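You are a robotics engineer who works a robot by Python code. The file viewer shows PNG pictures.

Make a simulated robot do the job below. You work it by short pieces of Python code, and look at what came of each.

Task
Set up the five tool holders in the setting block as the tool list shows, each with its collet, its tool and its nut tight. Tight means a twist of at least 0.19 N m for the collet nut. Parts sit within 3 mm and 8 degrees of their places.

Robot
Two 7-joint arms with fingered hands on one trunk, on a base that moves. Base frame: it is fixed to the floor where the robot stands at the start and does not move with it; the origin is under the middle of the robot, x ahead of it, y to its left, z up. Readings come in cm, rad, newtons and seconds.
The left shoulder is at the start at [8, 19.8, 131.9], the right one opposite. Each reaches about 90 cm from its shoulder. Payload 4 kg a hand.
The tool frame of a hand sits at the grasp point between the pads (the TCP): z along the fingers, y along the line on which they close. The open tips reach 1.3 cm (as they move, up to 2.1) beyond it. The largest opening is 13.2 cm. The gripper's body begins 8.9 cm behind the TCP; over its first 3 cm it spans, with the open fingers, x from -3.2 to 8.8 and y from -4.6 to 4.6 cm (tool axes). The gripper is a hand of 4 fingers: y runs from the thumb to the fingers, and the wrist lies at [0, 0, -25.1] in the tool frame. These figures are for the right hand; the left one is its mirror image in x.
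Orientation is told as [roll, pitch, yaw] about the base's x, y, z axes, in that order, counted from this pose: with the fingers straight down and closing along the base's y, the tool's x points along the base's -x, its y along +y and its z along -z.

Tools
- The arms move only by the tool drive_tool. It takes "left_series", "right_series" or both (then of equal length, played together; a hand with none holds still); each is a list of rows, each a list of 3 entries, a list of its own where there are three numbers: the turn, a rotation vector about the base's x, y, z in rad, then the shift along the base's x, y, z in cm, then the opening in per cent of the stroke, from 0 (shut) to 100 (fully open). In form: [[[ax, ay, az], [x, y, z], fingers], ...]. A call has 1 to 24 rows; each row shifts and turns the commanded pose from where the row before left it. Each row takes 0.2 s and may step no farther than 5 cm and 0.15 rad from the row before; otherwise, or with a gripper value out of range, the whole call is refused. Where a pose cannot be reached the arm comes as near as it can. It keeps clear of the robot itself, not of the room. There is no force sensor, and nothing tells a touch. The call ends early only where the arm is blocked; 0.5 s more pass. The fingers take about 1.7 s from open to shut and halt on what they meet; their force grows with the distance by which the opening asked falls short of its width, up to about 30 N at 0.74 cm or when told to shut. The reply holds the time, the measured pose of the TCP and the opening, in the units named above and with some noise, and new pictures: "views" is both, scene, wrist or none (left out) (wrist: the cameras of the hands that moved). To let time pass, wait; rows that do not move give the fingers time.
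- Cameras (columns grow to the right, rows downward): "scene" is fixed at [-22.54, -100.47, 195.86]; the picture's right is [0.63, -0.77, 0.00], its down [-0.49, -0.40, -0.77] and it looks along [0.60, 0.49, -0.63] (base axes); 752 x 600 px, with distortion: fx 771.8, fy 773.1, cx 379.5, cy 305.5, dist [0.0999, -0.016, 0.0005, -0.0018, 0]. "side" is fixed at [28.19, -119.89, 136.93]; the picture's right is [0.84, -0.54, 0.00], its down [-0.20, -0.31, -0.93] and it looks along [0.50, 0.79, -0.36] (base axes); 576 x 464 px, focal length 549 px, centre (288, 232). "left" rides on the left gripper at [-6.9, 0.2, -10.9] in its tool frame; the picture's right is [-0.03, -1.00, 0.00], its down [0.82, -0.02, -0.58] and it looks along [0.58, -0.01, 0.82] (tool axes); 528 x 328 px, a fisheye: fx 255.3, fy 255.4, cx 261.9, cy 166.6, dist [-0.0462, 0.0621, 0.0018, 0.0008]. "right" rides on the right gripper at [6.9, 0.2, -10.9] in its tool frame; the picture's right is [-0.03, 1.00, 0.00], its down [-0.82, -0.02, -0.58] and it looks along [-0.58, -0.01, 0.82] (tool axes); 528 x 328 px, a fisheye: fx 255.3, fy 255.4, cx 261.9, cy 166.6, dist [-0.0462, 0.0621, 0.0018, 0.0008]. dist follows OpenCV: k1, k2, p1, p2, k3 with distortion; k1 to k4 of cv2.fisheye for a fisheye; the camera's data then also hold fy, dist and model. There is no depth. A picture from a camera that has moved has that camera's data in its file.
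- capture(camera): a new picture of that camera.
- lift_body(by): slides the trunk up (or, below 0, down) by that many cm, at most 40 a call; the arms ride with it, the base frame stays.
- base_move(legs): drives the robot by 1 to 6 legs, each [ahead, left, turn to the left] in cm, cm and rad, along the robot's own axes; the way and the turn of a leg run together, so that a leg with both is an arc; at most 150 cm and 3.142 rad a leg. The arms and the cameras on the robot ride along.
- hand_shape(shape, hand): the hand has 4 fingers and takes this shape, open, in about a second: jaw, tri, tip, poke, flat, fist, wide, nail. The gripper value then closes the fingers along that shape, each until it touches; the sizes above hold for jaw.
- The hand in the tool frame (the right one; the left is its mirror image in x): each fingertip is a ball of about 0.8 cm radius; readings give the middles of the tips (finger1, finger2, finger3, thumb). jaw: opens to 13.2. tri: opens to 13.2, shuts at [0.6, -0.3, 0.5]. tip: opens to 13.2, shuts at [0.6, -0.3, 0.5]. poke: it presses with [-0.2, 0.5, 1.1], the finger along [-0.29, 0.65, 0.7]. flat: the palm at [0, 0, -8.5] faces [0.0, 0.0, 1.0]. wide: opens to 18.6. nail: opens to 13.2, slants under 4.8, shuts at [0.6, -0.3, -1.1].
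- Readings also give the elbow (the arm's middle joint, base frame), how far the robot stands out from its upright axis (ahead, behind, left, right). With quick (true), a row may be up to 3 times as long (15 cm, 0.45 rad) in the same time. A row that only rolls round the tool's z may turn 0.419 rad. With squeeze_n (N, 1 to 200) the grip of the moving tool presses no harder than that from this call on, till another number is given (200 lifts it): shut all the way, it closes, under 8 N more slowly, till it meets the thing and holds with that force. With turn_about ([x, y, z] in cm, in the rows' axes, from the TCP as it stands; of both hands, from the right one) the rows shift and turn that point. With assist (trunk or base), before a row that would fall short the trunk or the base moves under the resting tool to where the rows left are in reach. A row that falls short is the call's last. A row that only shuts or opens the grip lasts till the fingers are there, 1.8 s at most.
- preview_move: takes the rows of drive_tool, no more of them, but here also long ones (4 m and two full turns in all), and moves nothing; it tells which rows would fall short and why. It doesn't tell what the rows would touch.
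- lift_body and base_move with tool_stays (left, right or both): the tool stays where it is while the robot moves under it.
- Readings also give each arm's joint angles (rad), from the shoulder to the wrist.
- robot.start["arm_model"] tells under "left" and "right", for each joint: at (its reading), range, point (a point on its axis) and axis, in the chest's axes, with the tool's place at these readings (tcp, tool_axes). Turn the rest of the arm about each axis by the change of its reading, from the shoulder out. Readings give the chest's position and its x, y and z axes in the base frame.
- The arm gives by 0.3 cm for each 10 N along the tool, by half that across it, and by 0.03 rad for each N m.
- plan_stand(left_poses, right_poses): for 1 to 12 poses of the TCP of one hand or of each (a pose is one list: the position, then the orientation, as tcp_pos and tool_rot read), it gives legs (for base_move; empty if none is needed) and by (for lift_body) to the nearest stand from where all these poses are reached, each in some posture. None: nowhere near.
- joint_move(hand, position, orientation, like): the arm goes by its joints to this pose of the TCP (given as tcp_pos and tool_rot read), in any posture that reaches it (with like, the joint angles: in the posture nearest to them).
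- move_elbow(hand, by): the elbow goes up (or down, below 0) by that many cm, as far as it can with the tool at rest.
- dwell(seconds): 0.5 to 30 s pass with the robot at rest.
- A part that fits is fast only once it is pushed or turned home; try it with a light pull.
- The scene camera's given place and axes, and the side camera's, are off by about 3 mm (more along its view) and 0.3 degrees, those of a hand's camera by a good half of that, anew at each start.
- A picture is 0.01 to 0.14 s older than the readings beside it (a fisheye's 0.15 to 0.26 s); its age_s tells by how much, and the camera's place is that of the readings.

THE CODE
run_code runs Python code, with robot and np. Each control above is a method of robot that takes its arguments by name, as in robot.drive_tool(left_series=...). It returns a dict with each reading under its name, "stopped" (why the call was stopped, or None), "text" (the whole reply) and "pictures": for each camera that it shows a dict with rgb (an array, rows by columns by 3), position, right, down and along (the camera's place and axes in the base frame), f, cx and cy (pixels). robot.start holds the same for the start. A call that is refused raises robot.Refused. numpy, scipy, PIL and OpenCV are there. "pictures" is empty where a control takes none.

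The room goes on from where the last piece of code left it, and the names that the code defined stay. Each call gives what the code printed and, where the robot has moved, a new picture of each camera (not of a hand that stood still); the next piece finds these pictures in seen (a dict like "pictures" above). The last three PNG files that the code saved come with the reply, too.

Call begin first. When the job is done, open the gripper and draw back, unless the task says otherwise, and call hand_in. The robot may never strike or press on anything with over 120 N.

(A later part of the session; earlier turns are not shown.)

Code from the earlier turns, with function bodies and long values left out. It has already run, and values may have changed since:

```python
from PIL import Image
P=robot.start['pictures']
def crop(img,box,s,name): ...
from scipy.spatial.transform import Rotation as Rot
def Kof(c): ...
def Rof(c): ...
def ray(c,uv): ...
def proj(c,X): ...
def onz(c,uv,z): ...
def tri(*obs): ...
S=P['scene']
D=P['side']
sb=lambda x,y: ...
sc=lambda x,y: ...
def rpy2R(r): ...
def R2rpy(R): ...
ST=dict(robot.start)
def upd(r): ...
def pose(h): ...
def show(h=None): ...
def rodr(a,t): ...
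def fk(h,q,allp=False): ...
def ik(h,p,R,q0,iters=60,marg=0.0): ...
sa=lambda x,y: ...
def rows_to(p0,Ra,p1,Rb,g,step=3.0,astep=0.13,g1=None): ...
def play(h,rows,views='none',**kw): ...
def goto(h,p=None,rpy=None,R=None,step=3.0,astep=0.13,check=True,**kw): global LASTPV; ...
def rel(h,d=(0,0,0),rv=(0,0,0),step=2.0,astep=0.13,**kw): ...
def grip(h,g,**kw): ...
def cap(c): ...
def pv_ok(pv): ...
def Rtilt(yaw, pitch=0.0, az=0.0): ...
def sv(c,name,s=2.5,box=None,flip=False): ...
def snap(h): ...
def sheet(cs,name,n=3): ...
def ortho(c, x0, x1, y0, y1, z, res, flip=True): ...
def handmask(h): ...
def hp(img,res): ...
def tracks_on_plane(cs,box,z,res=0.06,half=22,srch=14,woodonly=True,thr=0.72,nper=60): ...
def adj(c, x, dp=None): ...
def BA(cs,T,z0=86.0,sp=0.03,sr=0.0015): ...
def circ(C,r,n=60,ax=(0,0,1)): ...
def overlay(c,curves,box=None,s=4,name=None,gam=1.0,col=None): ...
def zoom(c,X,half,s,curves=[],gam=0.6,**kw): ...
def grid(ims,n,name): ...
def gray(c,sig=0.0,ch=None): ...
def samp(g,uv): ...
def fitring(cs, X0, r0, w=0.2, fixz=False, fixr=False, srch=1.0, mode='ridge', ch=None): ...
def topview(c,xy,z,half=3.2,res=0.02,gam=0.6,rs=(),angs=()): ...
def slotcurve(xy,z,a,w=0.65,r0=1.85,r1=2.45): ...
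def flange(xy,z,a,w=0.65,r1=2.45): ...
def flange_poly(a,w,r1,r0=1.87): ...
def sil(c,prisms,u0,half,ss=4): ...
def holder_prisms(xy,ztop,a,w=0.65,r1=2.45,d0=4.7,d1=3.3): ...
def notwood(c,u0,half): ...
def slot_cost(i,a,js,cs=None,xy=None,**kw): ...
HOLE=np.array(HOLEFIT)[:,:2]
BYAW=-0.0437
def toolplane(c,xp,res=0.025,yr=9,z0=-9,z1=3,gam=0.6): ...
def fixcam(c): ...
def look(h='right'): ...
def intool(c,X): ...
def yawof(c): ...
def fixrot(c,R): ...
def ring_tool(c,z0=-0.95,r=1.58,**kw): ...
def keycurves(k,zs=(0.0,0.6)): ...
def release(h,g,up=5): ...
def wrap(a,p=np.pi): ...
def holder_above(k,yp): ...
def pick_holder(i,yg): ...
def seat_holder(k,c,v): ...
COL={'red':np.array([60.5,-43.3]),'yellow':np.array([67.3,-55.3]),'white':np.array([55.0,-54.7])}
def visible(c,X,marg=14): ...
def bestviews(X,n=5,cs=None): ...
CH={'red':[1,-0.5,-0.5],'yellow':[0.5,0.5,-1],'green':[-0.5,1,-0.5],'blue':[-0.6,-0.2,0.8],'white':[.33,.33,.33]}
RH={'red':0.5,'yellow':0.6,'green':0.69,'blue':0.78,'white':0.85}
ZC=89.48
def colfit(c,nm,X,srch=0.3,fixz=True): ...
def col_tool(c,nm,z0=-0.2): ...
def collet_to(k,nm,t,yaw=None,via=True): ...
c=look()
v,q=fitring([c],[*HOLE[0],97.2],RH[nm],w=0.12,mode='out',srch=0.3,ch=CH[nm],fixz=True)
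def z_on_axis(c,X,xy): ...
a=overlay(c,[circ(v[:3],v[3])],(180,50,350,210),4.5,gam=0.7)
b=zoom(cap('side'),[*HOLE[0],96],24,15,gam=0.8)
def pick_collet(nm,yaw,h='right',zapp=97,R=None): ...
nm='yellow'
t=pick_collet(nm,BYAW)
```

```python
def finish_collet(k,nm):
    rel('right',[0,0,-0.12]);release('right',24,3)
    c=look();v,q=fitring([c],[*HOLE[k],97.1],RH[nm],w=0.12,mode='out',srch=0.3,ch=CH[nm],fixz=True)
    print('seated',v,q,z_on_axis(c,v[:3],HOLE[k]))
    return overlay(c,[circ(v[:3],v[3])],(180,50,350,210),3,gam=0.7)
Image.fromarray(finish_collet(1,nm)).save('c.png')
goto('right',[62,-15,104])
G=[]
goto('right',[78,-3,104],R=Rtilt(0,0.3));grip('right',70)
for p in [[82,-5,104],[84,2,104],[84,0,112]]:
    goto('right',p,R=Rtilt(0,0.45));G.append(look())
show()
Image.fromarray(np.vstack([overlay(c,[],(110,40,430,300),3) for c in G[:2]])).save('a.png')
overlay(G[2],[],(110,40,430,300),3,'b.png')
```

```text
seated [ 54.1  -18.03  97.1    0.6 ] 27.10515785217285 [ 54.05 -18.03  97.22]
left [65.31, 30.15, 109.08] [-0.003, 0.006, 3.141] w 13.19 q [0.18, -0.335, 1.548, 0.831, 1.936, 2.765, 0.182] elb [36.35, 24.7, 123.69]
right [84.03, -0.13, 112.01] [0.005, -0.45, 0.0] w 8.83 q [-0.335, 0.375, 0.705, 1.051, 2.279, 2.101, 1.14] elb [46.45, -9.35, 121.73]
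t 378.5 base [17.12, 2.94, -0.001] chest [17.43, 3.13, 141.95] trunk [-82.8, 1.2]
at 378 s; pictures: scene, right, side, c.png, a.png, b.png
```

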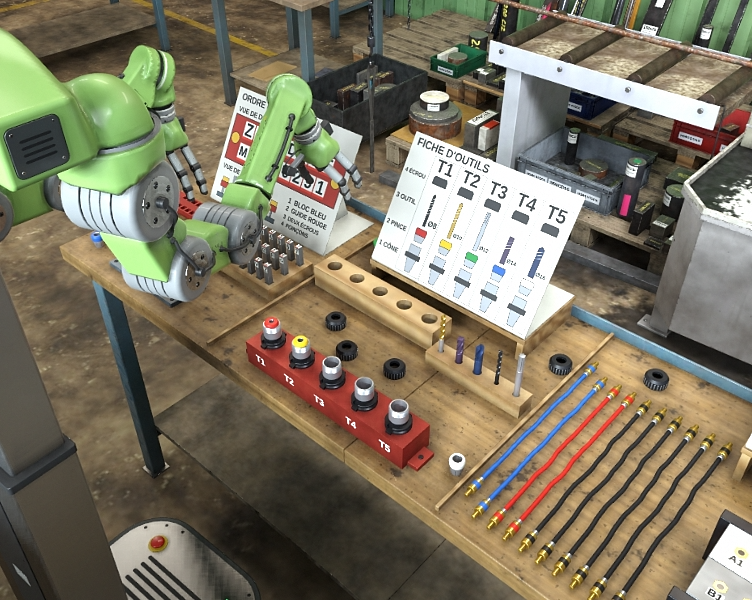

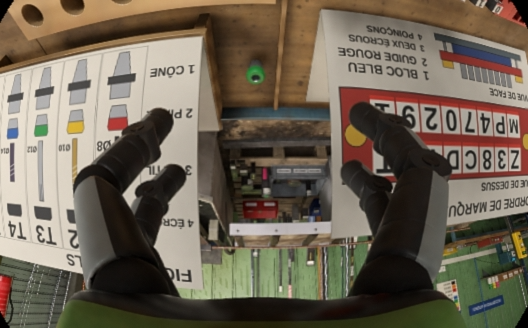

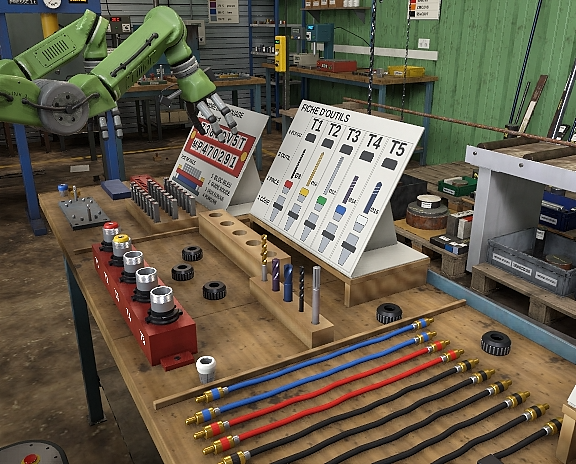

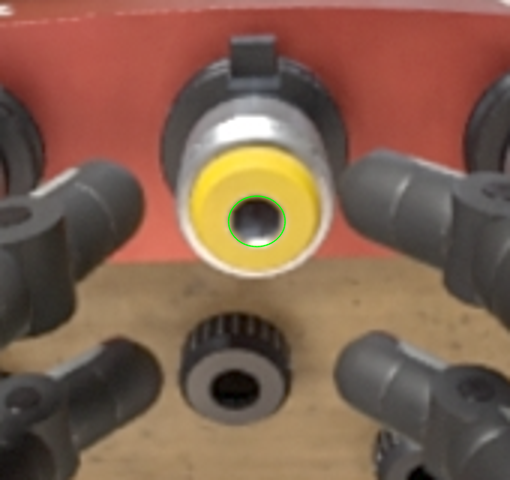

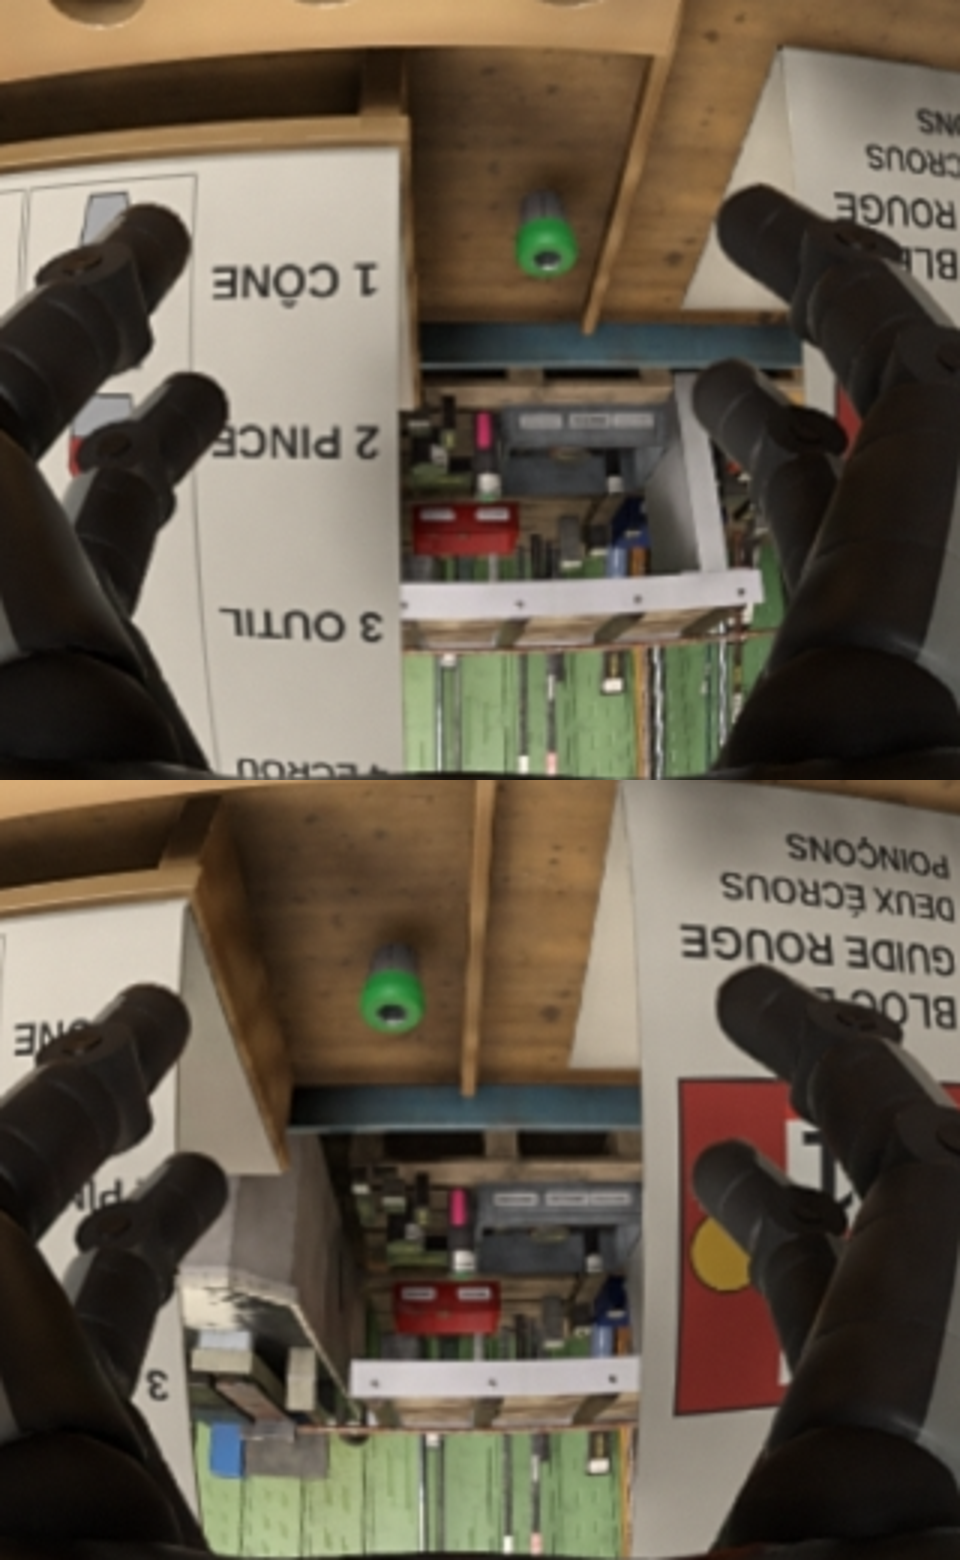

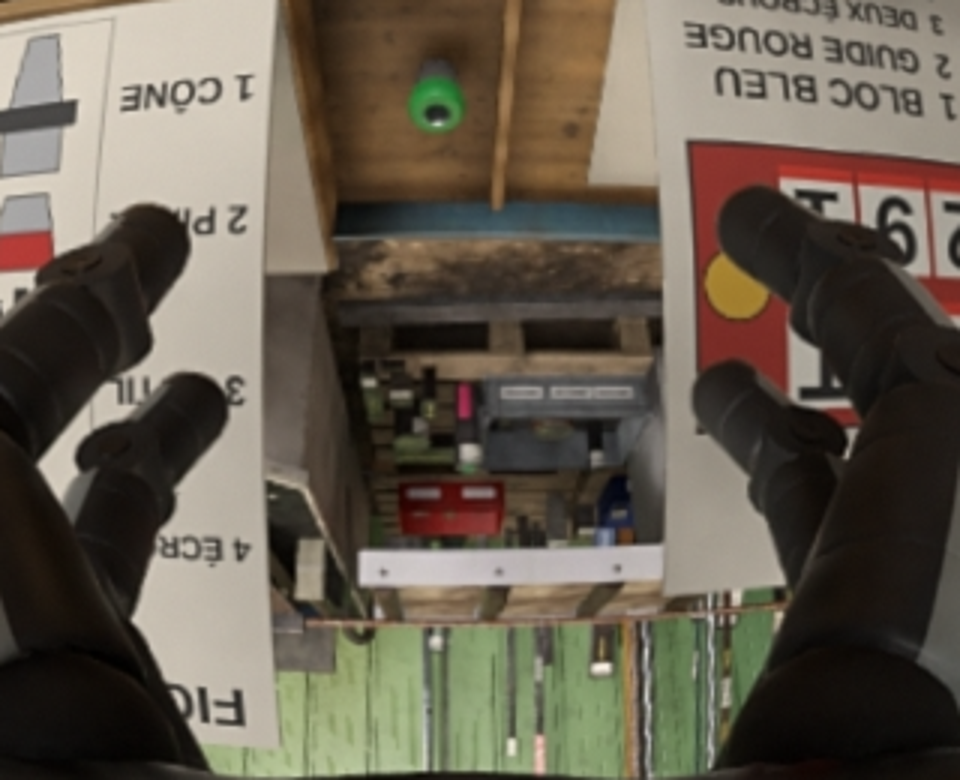

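```python
g=lambda x,y:(110+x/3-0.33,40+y/3-0.33)
print('green',tri((G[0],g(547,261)),(G[1],g(392,1014-780)),(G[2],g(436,113))))
print('s1 bottom',tri((G[0],g(398,149)),(G[1],g(187,902-780))))
print('plat front',tri((G[0],g(408,117)),(G[1],g(198,868-780))))
print('plat back',tri((G[0],g(419,408)),(G[1],g(287,1172-780)),(G[2],g(336,270))))
print('s2 base back',tri((G[0],g(682,307)),(G[1],g(570,1066-780)),(G[2],g(588,183))))
print('s2 bottom',onz(G[0],g(781,47),86.2))
print('s1 top',tri((G[2],g(279,745)),(S,sa(253,50)),(D,sc(668,30))),'s2 top',tri((G[2],g(664,596)),(S,(362,137)),(D,sc(568,77))))
for X,uv in [(103,g(279,745)),(102.3,g(664,596))]:
    d=ray(G[2],uv);print(G[2]['position']+d*(X-G[2]['position'][0])/d[0])
v,q=fitring(G,[97.5,-0.6,ZC],RH['green'],w=0.12,mode='out',srch=1.2,ch=CH['green'],fixz=True);print(v,q);COL['green']=v[:2]
print(robot.plan_stand(right_poses=[[*v[:2],89.3,0,0,0],[*v[:2],100,0,0,0],[85,0,100,0,0,0]])['text'])
c=P['left']
for z in (20,25,30): print(z,[onz(c,u,z)[:2] for u in [(195,125),(314,125),(255,96),(255,82),(207,99),(303,100)]])
sd=cap('side');a=zoom(sd,[73,0,130],70,6,gam=0.8);b=zoom(cap('scene'),[73,0,130],70,6,gam=0.8);Image.fromarray(np.hstack([a,b])).save('a.png')
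```

```text
green (array([98.5 , -1.06, 89.57]), [0.4, 0.7, 0.5])
s1 bottom (array([88.9 , -6.98, 92.05]), [0.4, 0.4])
plat front (array([88.24, -6.62, 91.11]), [0.1, 0.1])
plat back (array([108.14,  -7.52,  92.06]), [0.4, 0.1, 0.5])
s2 base back (array([107.35,   7.95,  86.25]), [0.2, 0.3, 0.1])
s2 bottom [88.3   8.38 86.2 ]
s1 top (array([103.17,  -7.89, 118.22]), [3.2, 2.6, 0.9]) s2 top (array([102.64,   7.38, 112.32]), [5.1, 3.8, 1.3])
[103.    -7.6  118.52]
[102.3    7.72 112.86]
[98.57 -1.05 89.48  0.65] 8.397518157958984
legs: [[7.5, 0.0, 0.0], [0.0, 0.0, 1.047]]
by: -10.0
20 [array([ 9.06, 23.5 ]), array([ 10.09, -23.7 ]), array([21.25, -0.31]), array([26.73, -0.23]), array([20.04, 17.77]), array([ 20.36, -18.26])]
25 [array([11.5 , 22.07]), array([ 12.48, -22.5 ]), array([23.01, -0.41]), array([28.18, -0.34]), array([21.87, 16.66]), array([ 22.17, -17.36])]
30 [array([13.94, 20.64]), array([ 14.86, -21.3 ]), array([24.77, -0.52]), array([29.64, -0.44]), array([23.7 , 15.55]), array([ 23.99, -16.46])]
at 378 s; pictures: scene, side, a.png
```

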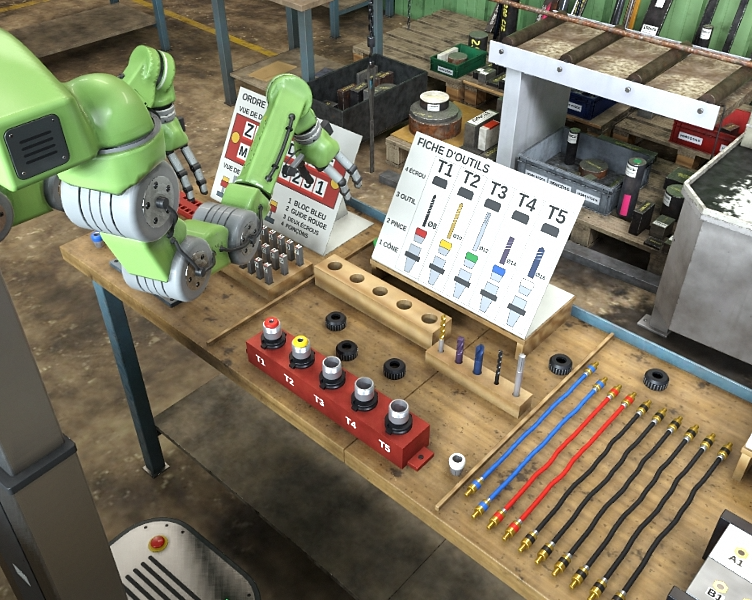

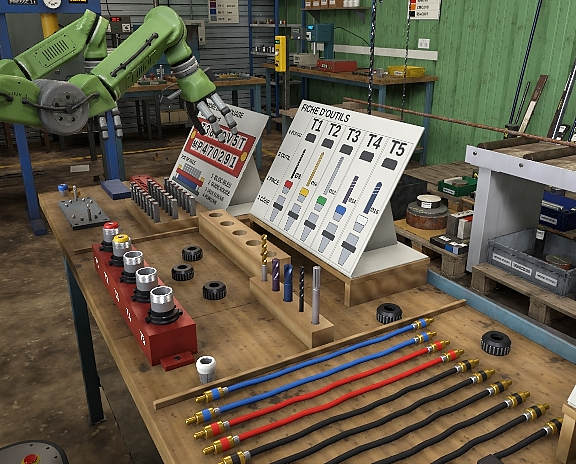

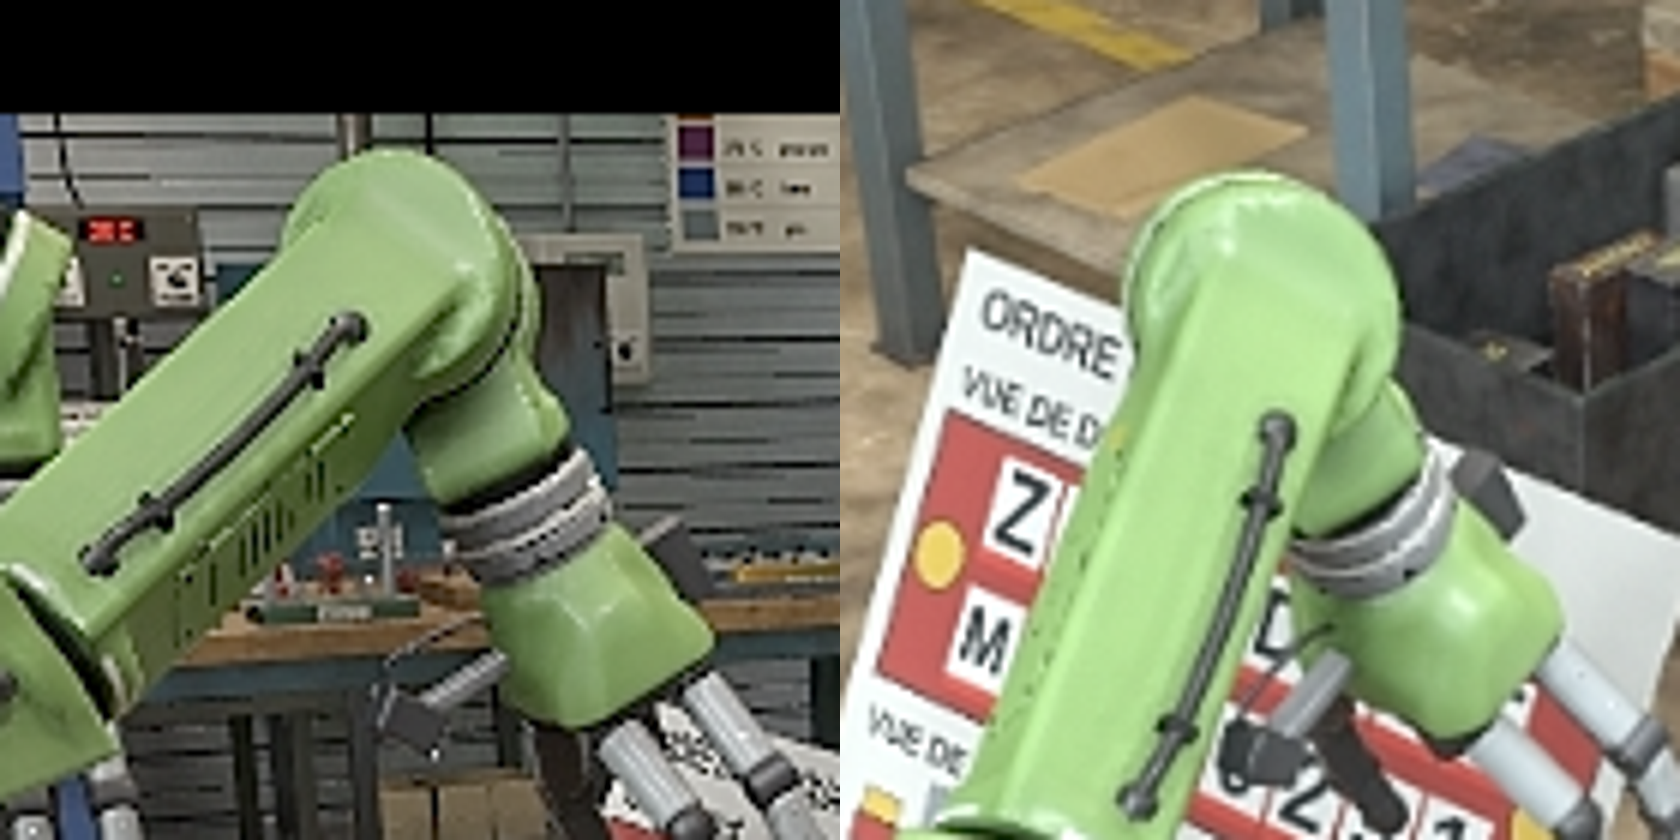

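```python
goto('right',[74,0,106],rpy=[0,0,0]);grip('right',18)
r=upd(robot.base_move(legs=[[4,0,0],[0,0,1.0]],tool_stays='right'));show()
r=upd(robot.lift_body(by=-4,tool_stays='right'));show()
Rg=rpy2R([-0.04,0,-0.03]);print('wrist offset',Rg@[0,0,-25])
p=pose('right')[0]
print(robot.preview_move(right_series=[[Rot.from_matrix(Rg@pose('right')[1].T).as_rotvec().tolist(),(np.array([85,0.2,96])-p).tolist(),18],[[0,0,0],[13.5,0,-1],18],[[0,0,0],[0,-1.2,-5.7],18]])['text'])
```

```text
left [39.64, 55.0, 109.01] [-0.001, 0.007, -2.428] w 13.19 q [0.18, -0.328, 1.524, 0.845, 1.944, 2.752, 0.192] elb [21.29, 32.33, 123.48]
right [73.89, 0.05, 106.16] [-0.008, -0.003, 0.001] w 2.38 q [0.517, -0.62, 1.487, 1.175, 1.915, 2.78, 0.545] elb [45.12, -5.51, 120.46]
t 388.8 base [21.38, 2.85, 0.716] chest [21.18, 3.17, 142.45] trunk [-83.3, 0.7]
left [39.68, 54.98, 106.08] [-0.001, 0.007, -2.43] w 13.19 q [0.178, -0.316, 1.445, 0.911, 1.944, 2.754, 0.192] elb [21.15, 32.27, 120.81]
right [73.87, 0.01, 106.07] [-0.008, -0.003, 0.001] w 2.38 q [0.517, -0.637, 1.569, 1.133, 1.843, 2.857, 0.471] elb [45.53, -6.03, 119.83]
t 389.9 base [21.38, 2.85, 0.716] chest [21.34, 3.07, 140.65] trunk [-80.5, 3.5]
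wrist offset [ 0.03  1.   24.98]
every row is in reach
right fingertips at the last pose, as now bent (base frame): [[96.7, 1.1, 88.7], [100.3, 0.9, 88.7], [100.1, -3.0, 88.9], [96.6, -2.9, 88.9]]
at 390 s; pictures: scene, right, left, side
```

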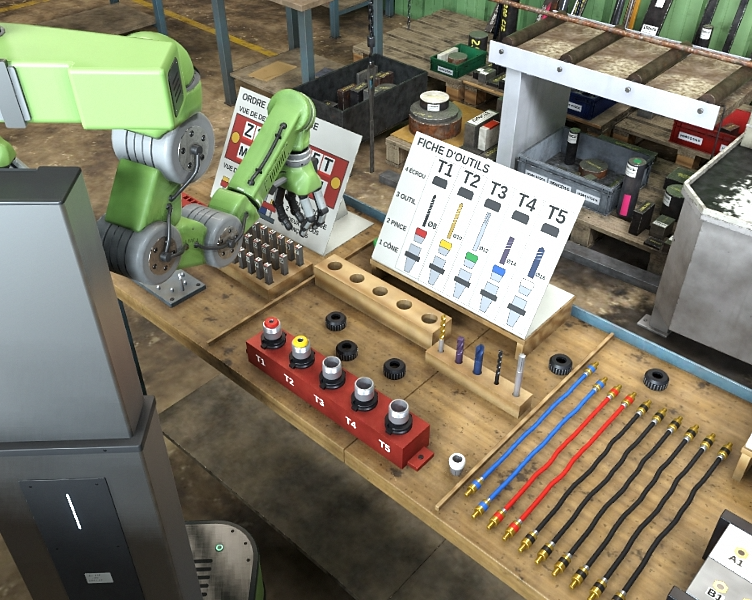

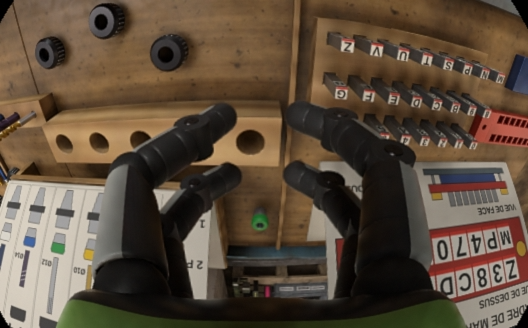

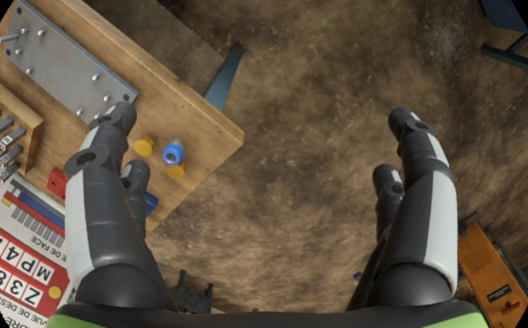

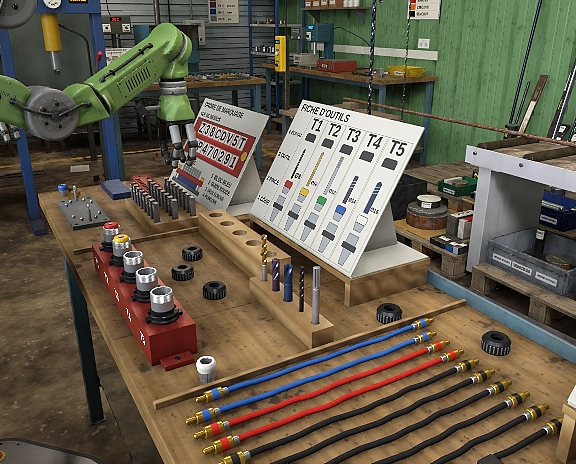

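```python
goto('right',[85,0.2,97],R=Rg,step=2)
r=upd(robot.lift_body(by=-4,tool_stays='right'));print(r['text'][:200]);show('right')
goto('right',[93,0.0,95],R=Rg,step=1.2)
nm='green'
c=look();v,q=colfit(c,nm,[*COL[nm],ZC],srch=0.45);print(v,q);show('right')
overlay(c,[circ(v[:3],v[3])],(60,20,470,300),3,'a.png',gam=0.7)
sd=cap('side');a=zoom(sd,[95,0,108],70,6,gam=0.8);b=zoom(cap('scene'),[95,0,108],70,6,gam=0.8);Image.fromarray(np.hstack([a,b])).save('b.png')
```

```text
time_s: 394.0
left_tcp_pos: [39.61, 54.85, 102.18]
left_tool_rot: [-0.002, 0.007, -2.43]
left_grip_width: 13.19
left_shape: jaw
left_fingertips: [[-1.82, 7.4, 0.52], [1.81, 7.41, 0.45], [1.7, -7.37, 0
right [84.94, 0.18, 96.99] [-0.037, -0.004, -0.023] w 2.38 q [0.545, -0.028, 1.009, 0.962, 2.091, 2.536, 0.74] elb [55.33, -4.03, 114.56]
t 394.0 base [21.38, 2.85, 0.716] chest [21.29, 3.14, 137.63] trunk [-77.8, 6.2]
[98.61 -1.03 89.48  0.69] 10.925346374511719
right [92.81, 0.14, 94.95] [-0.04, 0.0, -0.033] w 2.38 q [0.572, 0.393, 0.641, 0.792, 2.255, 2.313, 0.888] elb [62.41, -3.52, 116.05]
t 396.4 base [21.38, 2.85, 0.716] chest [21.41, 3.19, 137.06] trunk [-77.8, 6.2]
at 396 s; pictures: scene, right, left, side, a.png, b.png
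```

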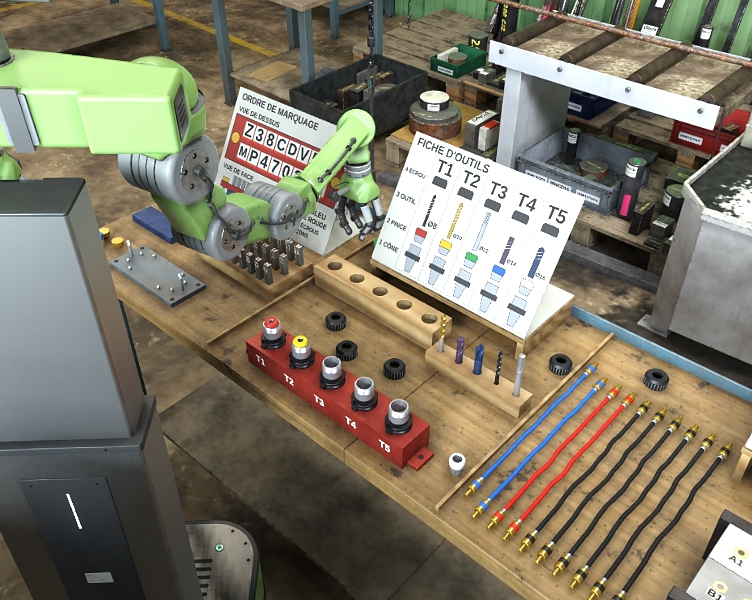

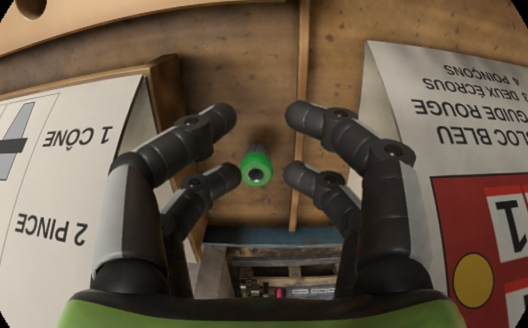

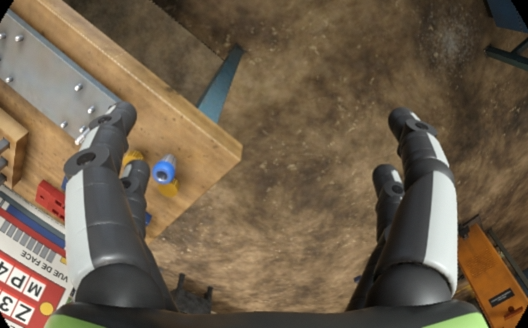

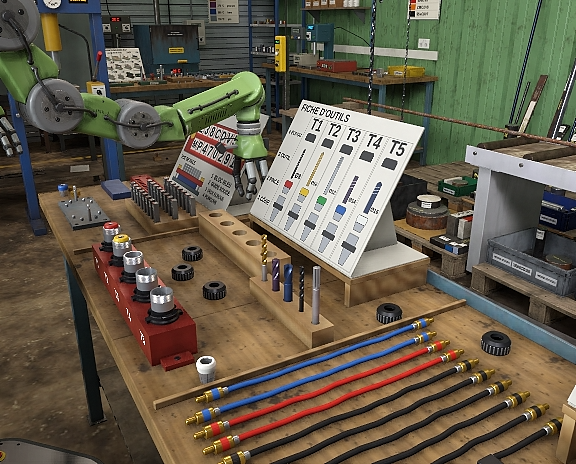

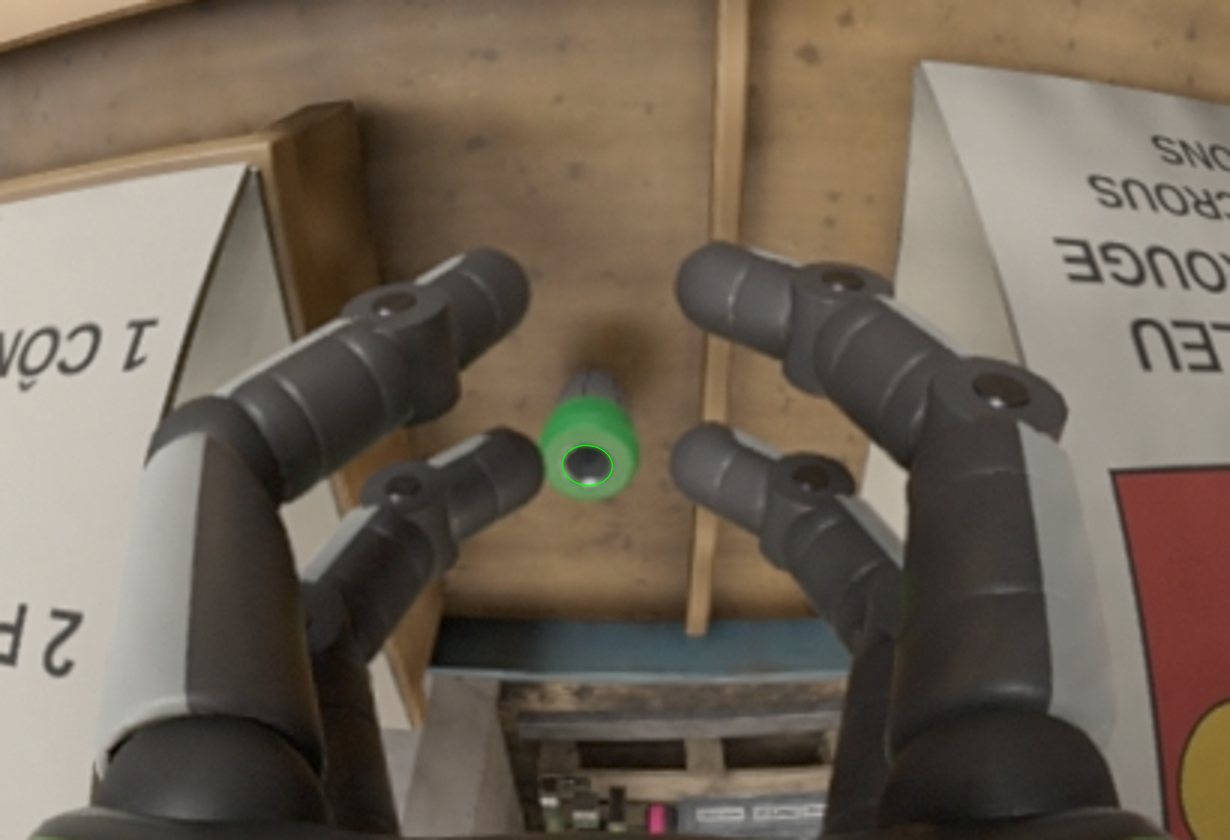

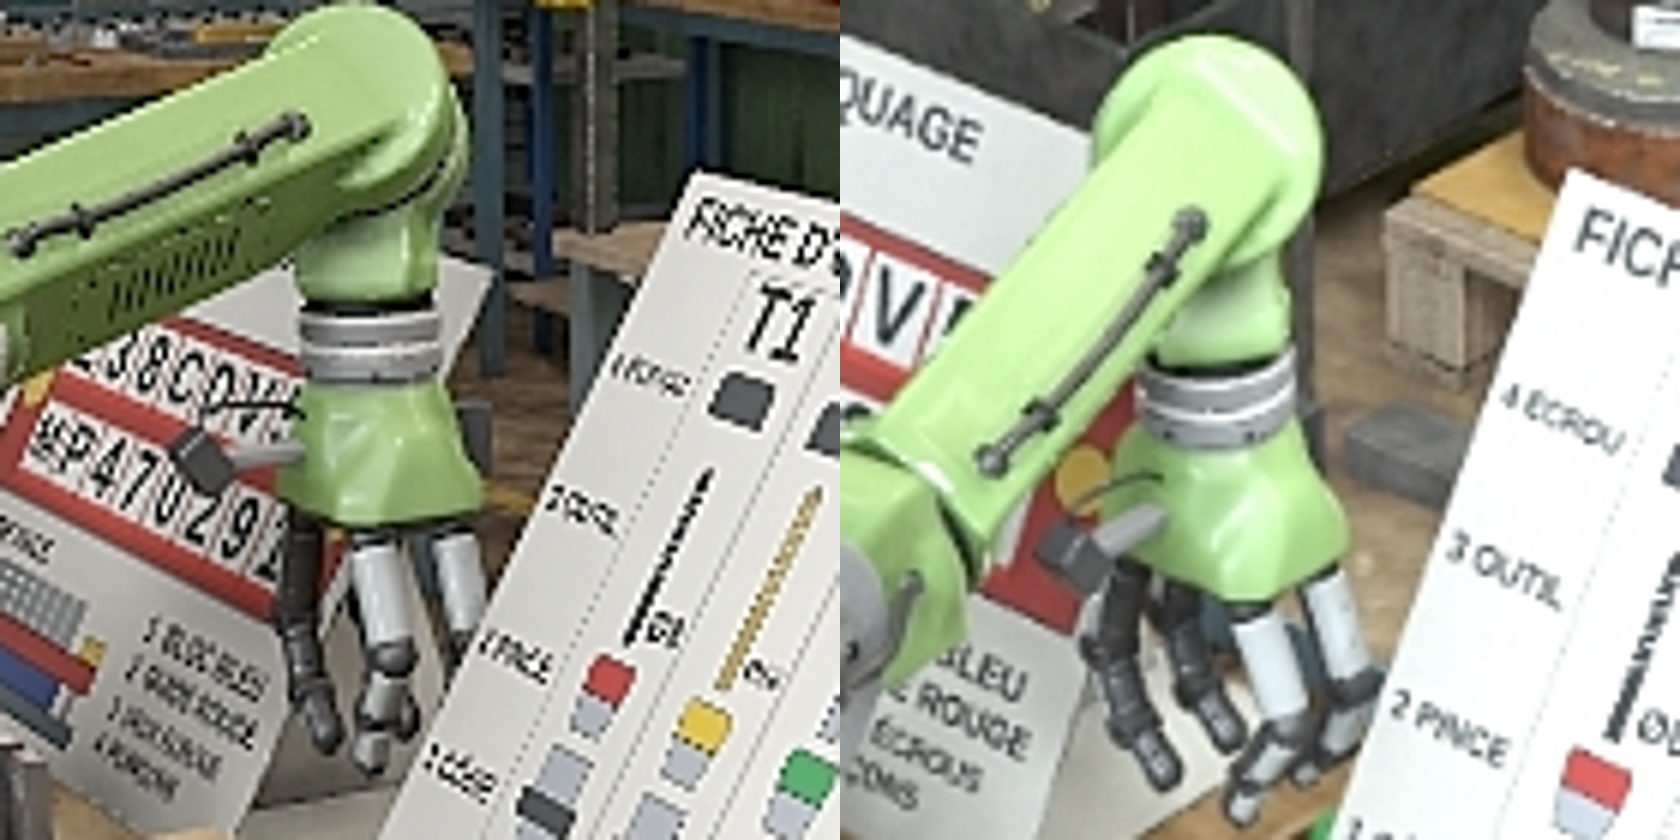

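```python
def pick_collet(nm,yaw,h='right',zapp=97,R=None,g=24,qmin=6):
    R=rpy2R([0,0,yaw]) if R is None else R
    goto(h,[*COL[nm],zapp],R=R,step=1.2);grip(h,g)
    c=look(h);v,q=colfit(c,nm,[*COL[nm],ZC],srch=0.75);print('far',v,q);assert q>qmin
    if zapp>93:
        rel(h,np.r_[v[:2],92]-c['tcp'],step=1.5)
        c=look(h);v,q=colfit(c,nm,v[:3]);print('near',v,q,intool(c,v[:3]));assert q>qmin
    rel(h,np.r_[v[:2],89.3]-c['tcp'],rv=fixrot(c,R),step=0.7)
    c1=look(h);v1,q=colfit(c1,nm,v[:3]);t1=intool(c1,v1[:3]);print('down',v1,q,t1);assert q>qmin
    d=np.r_[v1[:2],89.3]-c1['tcp']
    if np.linalg.norm(d)>0.15: rel(h,d)
    grip(h,0,squeeze_n=5)
    c2=look(h);v2,q=colfit(c2,nm,v1[:3]);t2=intool(c2,v2[:3]);print('shut',v2,q,t2,ST[h+'_grip_width'],ST[h+'_fingertips'])
    rel(h,[0,0,1.5],step=0.4)
    c3=look(h);v3,t3,q=col_tool(c3,nm,t2[2]);print('up',v3,t3,q)
    grid([overlay(k,[circ(w[:3],w[3])],(180,70,350,230),3,gam=0.7) for k,w in ((c1,v1),(c2,v2),(c3,v3))],3,'b.png')
    assert q>qmin and np.linalg.norm(t3-t2)<0.15
    return t3
goto('right',[98.5,-0.2,92.5],R=Rg,step=1.0)
t=pick_collet(nm,0,zapp=92,R=Rg,g=18);show('right')
```

```text
far [98.6  -1.02 89.48  0.72] 11.912531852722168
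down [98.74 -1.05 89.48  0.73] 12.762829780578613 [-0.02 -0.02 -0.05]
shut [98.83 -1.06 89.48  0.74] 11.526280403137207 [-0.12 -0.03 -0.1 ] 0.28 [[1.75, 0.89, 0.46], [-1.77, 0.79, 0.47], [-1.79, -0.8, 0.47], [1.83, -0.81, 0.51]]
up [98.82 -1.15 90.94  0.75] [-0.13 -0.1  -0.09] 10.035270690917969
right [98.65, -1.06, 90.83] [-0.048, 0.001, -0.029] w 0.23 q [0.6, 0.803, 0.216, 0.553, 2.473, 1.922, 1.093] elb [68.32, -3.25, 119.78]
t 405.2 base [21.38, 2.85, 0.716] chest [21.46, 3.18, 137.06] trunk [-77.8, 6.2]
at 405 s; pictures: scene, right, side, b.png
```

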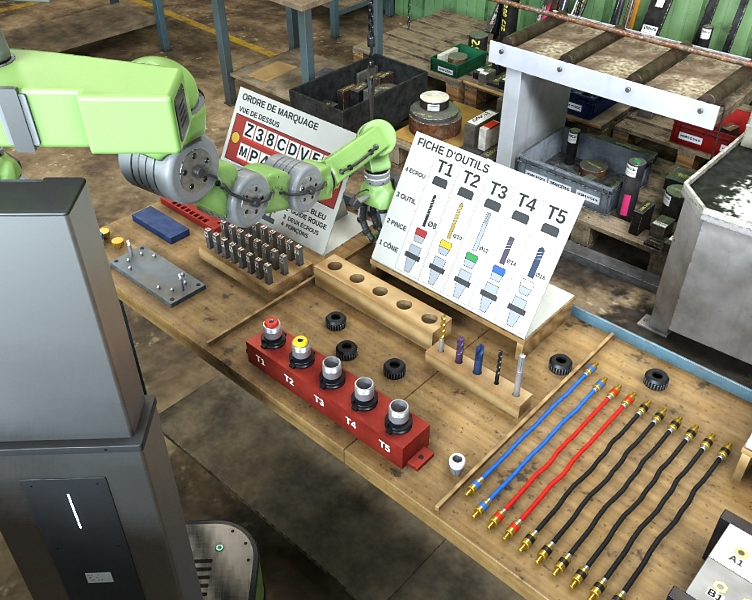

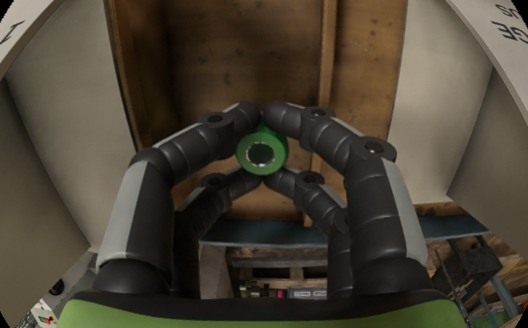

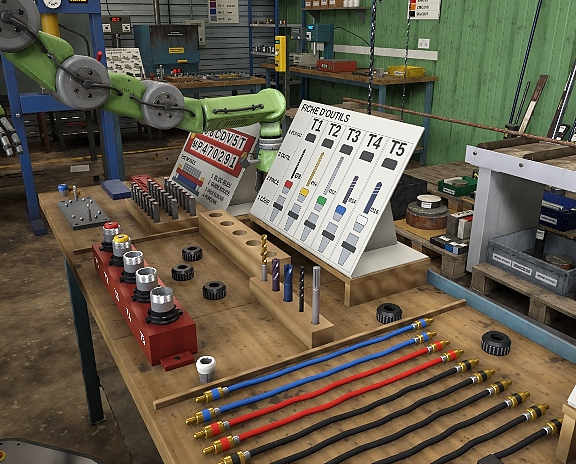

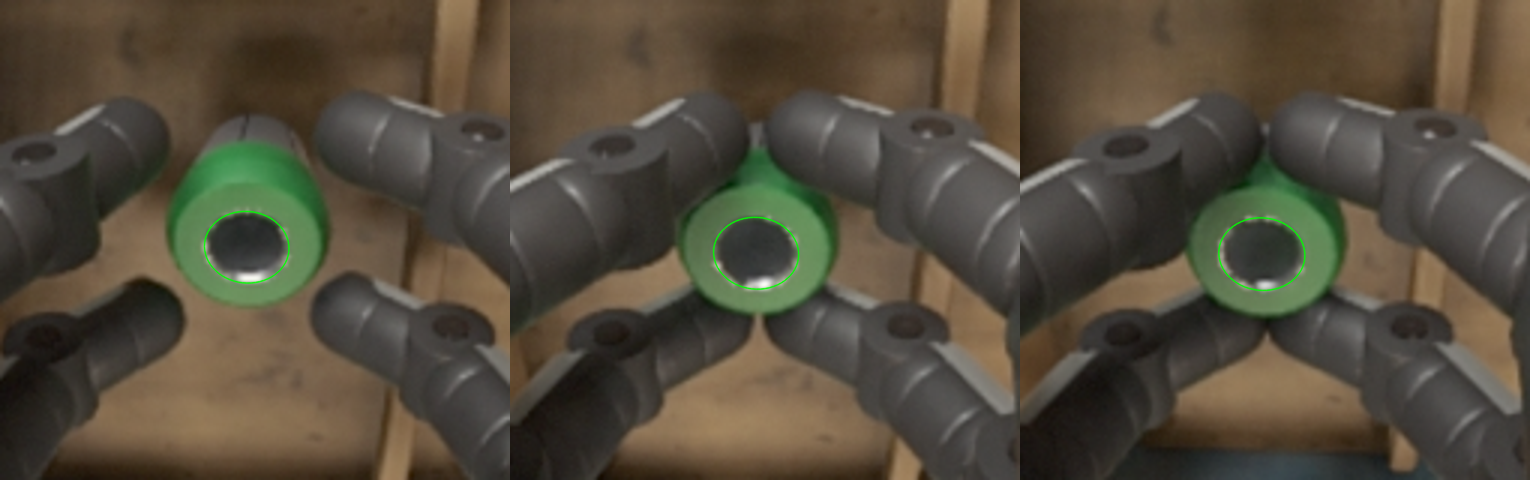

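```python
goto('right',[97,0.2,93],R=Rg,step=1.0);goto('right',[90,0.2,98],R=Rg,step=1.5);goto('right',[74,0,102],R=Rg,step=2)
r=upd(robot.lift_body(by=5.5,tool_stays='right'))
r=upd(robot.base_move(legs=[[0,0,-0.716]],tool_stays='right'));show()
print([l for l in r['text'].split('\n') if ':' not in l or l.split(':')[0] not in robot.start])
```

```text
left [69.31, 30.03, 105.91] [-0.001, 0.006, 3.138] w 13.19 q [0.18, -0.298, 1.374, 0.974, 1.92, 2.78, 0.168] elb [40.58, 24.77, 120.39]
right [74.04, -0.0, 102.01] [-0.038, 0.003, -0.033] w 0.21 q [-0.375, 0.112, 0.962, 0.86, 2.089, 2.541, 0.951] elb [46.04, -10.11, 119.73]
t 419.0 base [20.87, 3.28, -0.003] chest [21.49, 3.07, 141.15] trunk [-82.2, 1.8]
[]
at 419 s; pictures: scene, right, left, side
```

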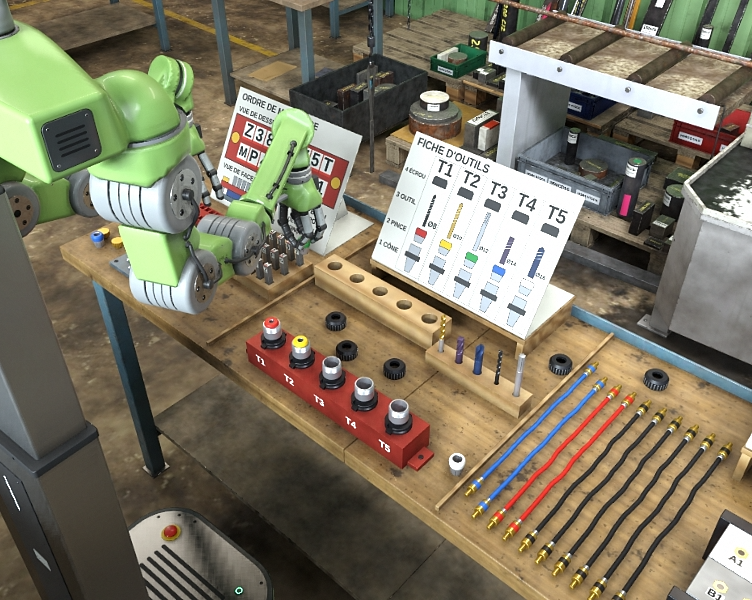

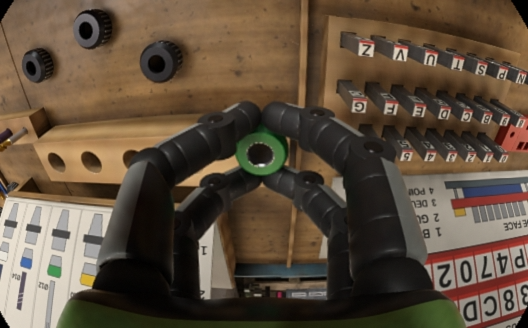

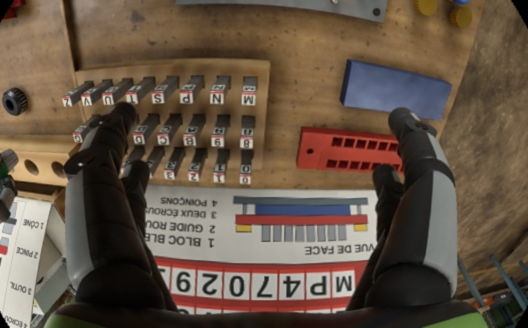

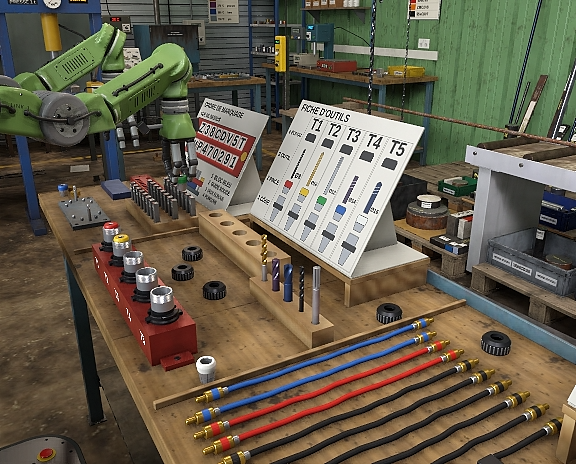

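```python
def collet_to(k,nm,t,R=None,qmin=6):
    R=rpy2R([0,0,BYAW]) if R is None else R
    p=pose('right')[0]
    goto('right',[p[0],p[1],102],step=2);goto('right',[62,HOLE[k][1],102],R=R,step=3)
    off=R@[t[0],t[1],0]
    goto('right',np.r_[HOLE[k],101]-off,R=R,step=2)
    c=look();v,t2,q=col_tool(c,nm,t[2]);print('above',v,t2,q);assert q>qmin and np.linalg.norm(t2-t)<0.15
    rel('right',np.r_[0.7*(HOLE[k]-v[:2]),99-c['tcp'][2]],rv=fixrot(c,R),step=0.5)
    c=look();v,t2,q=col_tool(c,nm,t[2]);print('in',v,t2,q,c['tcp']);assert q>qmin and np.linalg.norm(t2-t)<0.2
    rel('right',np.r_[0.5*(HOLE[k]-v[:2]),97.8-c['tcp'][2]],step=0.3)
    c=look();v,t2,q=col_tool(c,nm,t[2]);print('down',v,t2,q,c['tcp']);assert np.linalg.norm(t2-t)<0.25 and np.linalg.norm(v[:2]-HOLE[k])<0.25
    a=overlay(c,[circ(v[:3],v[3])],(180,70,350,230),3,gam=0.7)
    b=zoom(cap('side'),v[:3]-[0,0,1],24,10,gam=0.8);return np.hstack([a,b])
goto('right',[68,-8,102],R=Rg)
r=upd(robot.base_move(legs=[[-10,0,0]],tool_stays='right'));show()
a=collet_to(2,nm,t,R=Rg);b=finish_collet(2,nm);Image.fromarray(np.hstack([a,b])).save('a.png')
```

```text
goto err [ 0.03 -0.15 -0.35]
left [59.15, 29.97, 105.86] [-0.001, 0.006, 3.138] w 13.19 q [0.18, -0.298, 1.374, 0.974, 1.92, 2.78, 0.168] elb [30.41, 24.8, 120.44]
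right [68.04, -8.26, 101.7] [-0.034, 0.004, -0.035] w 0.21 q [-0.192, 0.192, 0.897, 0.822, 2.136, 2.48, 0.817] elb [38.54, -13.09, 120.24]
t 423.7 base [10.79, 3.11, 0.003] chest [11.36, 3.1, 141.15] trunk [-82.2, 1.8]
above [ 53.63 -26.46 101.38   0.74] [-0.16 -0.13 -0.09] 12.972938537597656
in [ 53.78 -26.43  98.89   0.74] [-0.16 -0.12 -0.09] 13.024524688720703 [ 53.63 -26.3   98.8 ]
down [ 53.68 -26.51  97.89   0.74] [-0.16 -0.13 -0.09] 13.591734886169434 [ 53.53 -26.38  97.8 ]
seated [ 53.66 -26.4   97.1    0.72] 16.15304946899414 [ 53.68 -26.4   97.06]
at 436 s; pictures: scene, right, left, side, a.png
```

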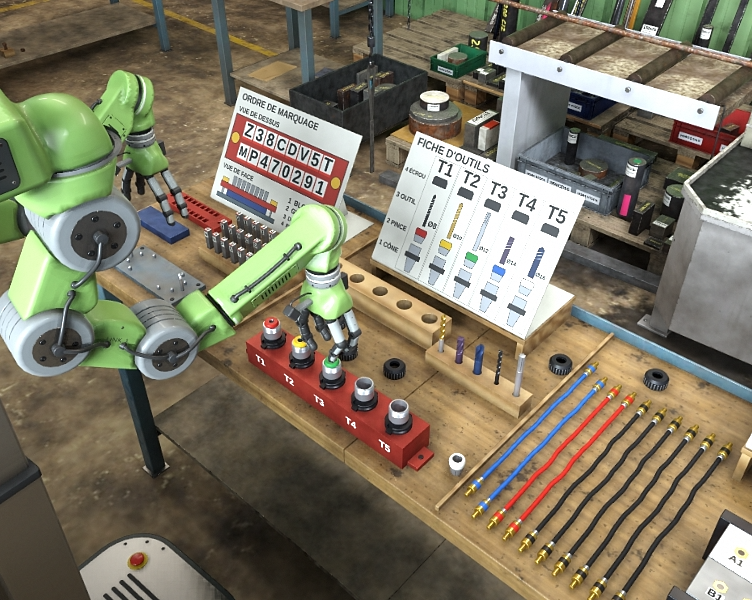

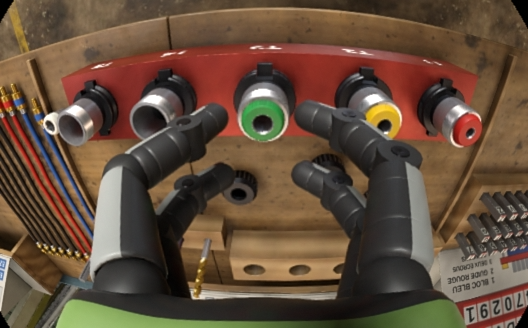

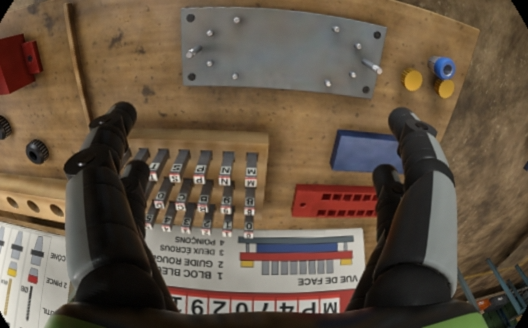

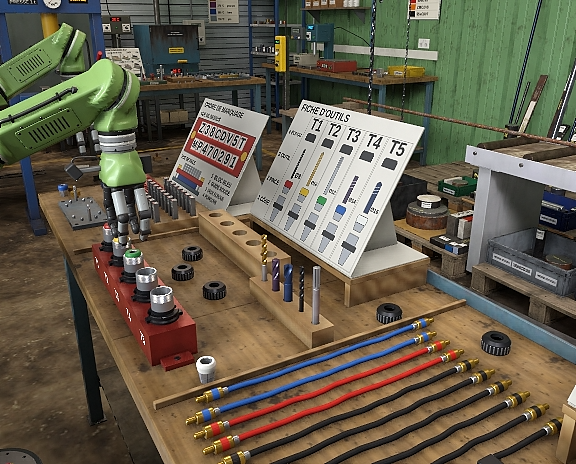

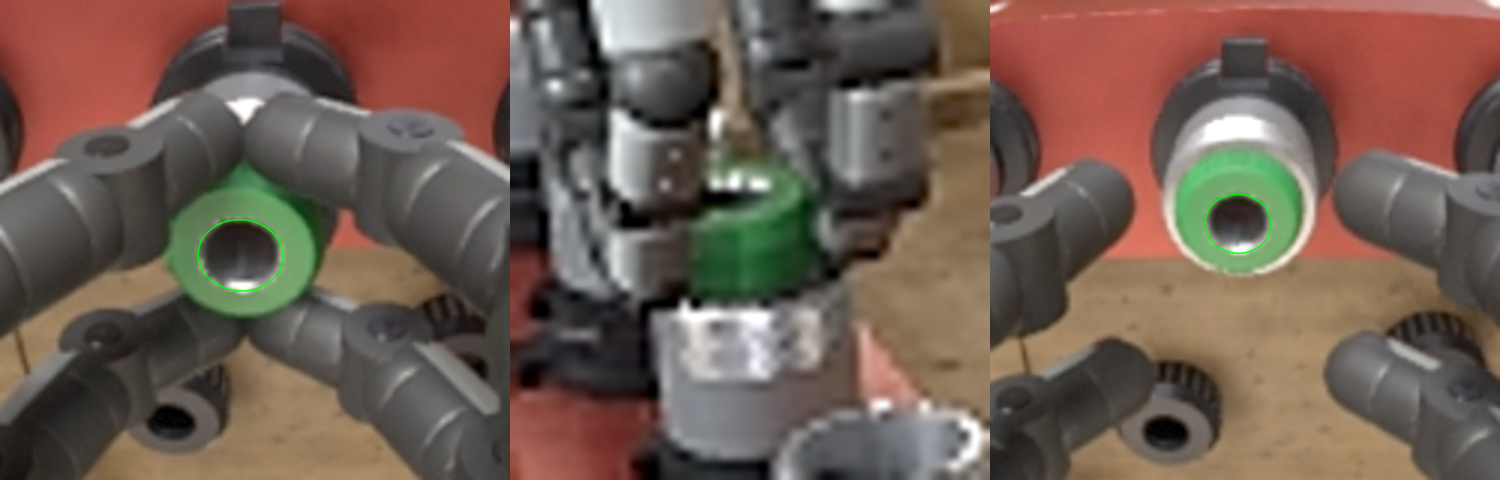

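```python
goto('right',[56,-20,104],rpy=[0,0,0])
Lc=seen['left'];print(onz(Lc,(445,70),89.5),onz(S,(97,236),89.5))
r=upd(robot.base_move(legs=[[0,55,0]]));show()
X=onz(Lc,(445,70),89.5);COL['blue']=X[:2];nm='blue'
goto('right',[*X[:2],99],rpy=[0,0,0])
c=look();v,q=colfit(c,nm,[*COL[nm],ZC],srch=1.2);print(v,q)
overlay(c,[circ(v[:3],v[3])],(130,10,400,230),4,'a.png',gam=0.8)
```

```text
[56.37 53.2  89.5 ] [55.39 50.88 89.5 ]
left [59.16, 84.27, 105.95] [-0.004, 0.007, 3.134] w 13.19 q [0.178, -0.293, 1.356, 0.983, 1.929, 2.772, 0.176] elb [30.69, 79.42, 120.35]
right [56.21, 34.29, 103.81] [0.001, 0.005, 0.005] w 3.21 q [0.089, -0.469, 1.398, 1.08, 1.997, 2.693, 0.33] elb [26.94, 37.37, 119.42]
t 441.6 base [11.32, 57.61, -0.005] chest [11.39, 57.28, 141.55] trunk [-82.5, 1.5]
[56.47 53.52 89.48  0.81] 12.399283409118652
at 444 s; pictures: scene, right, left, side, a.png
```

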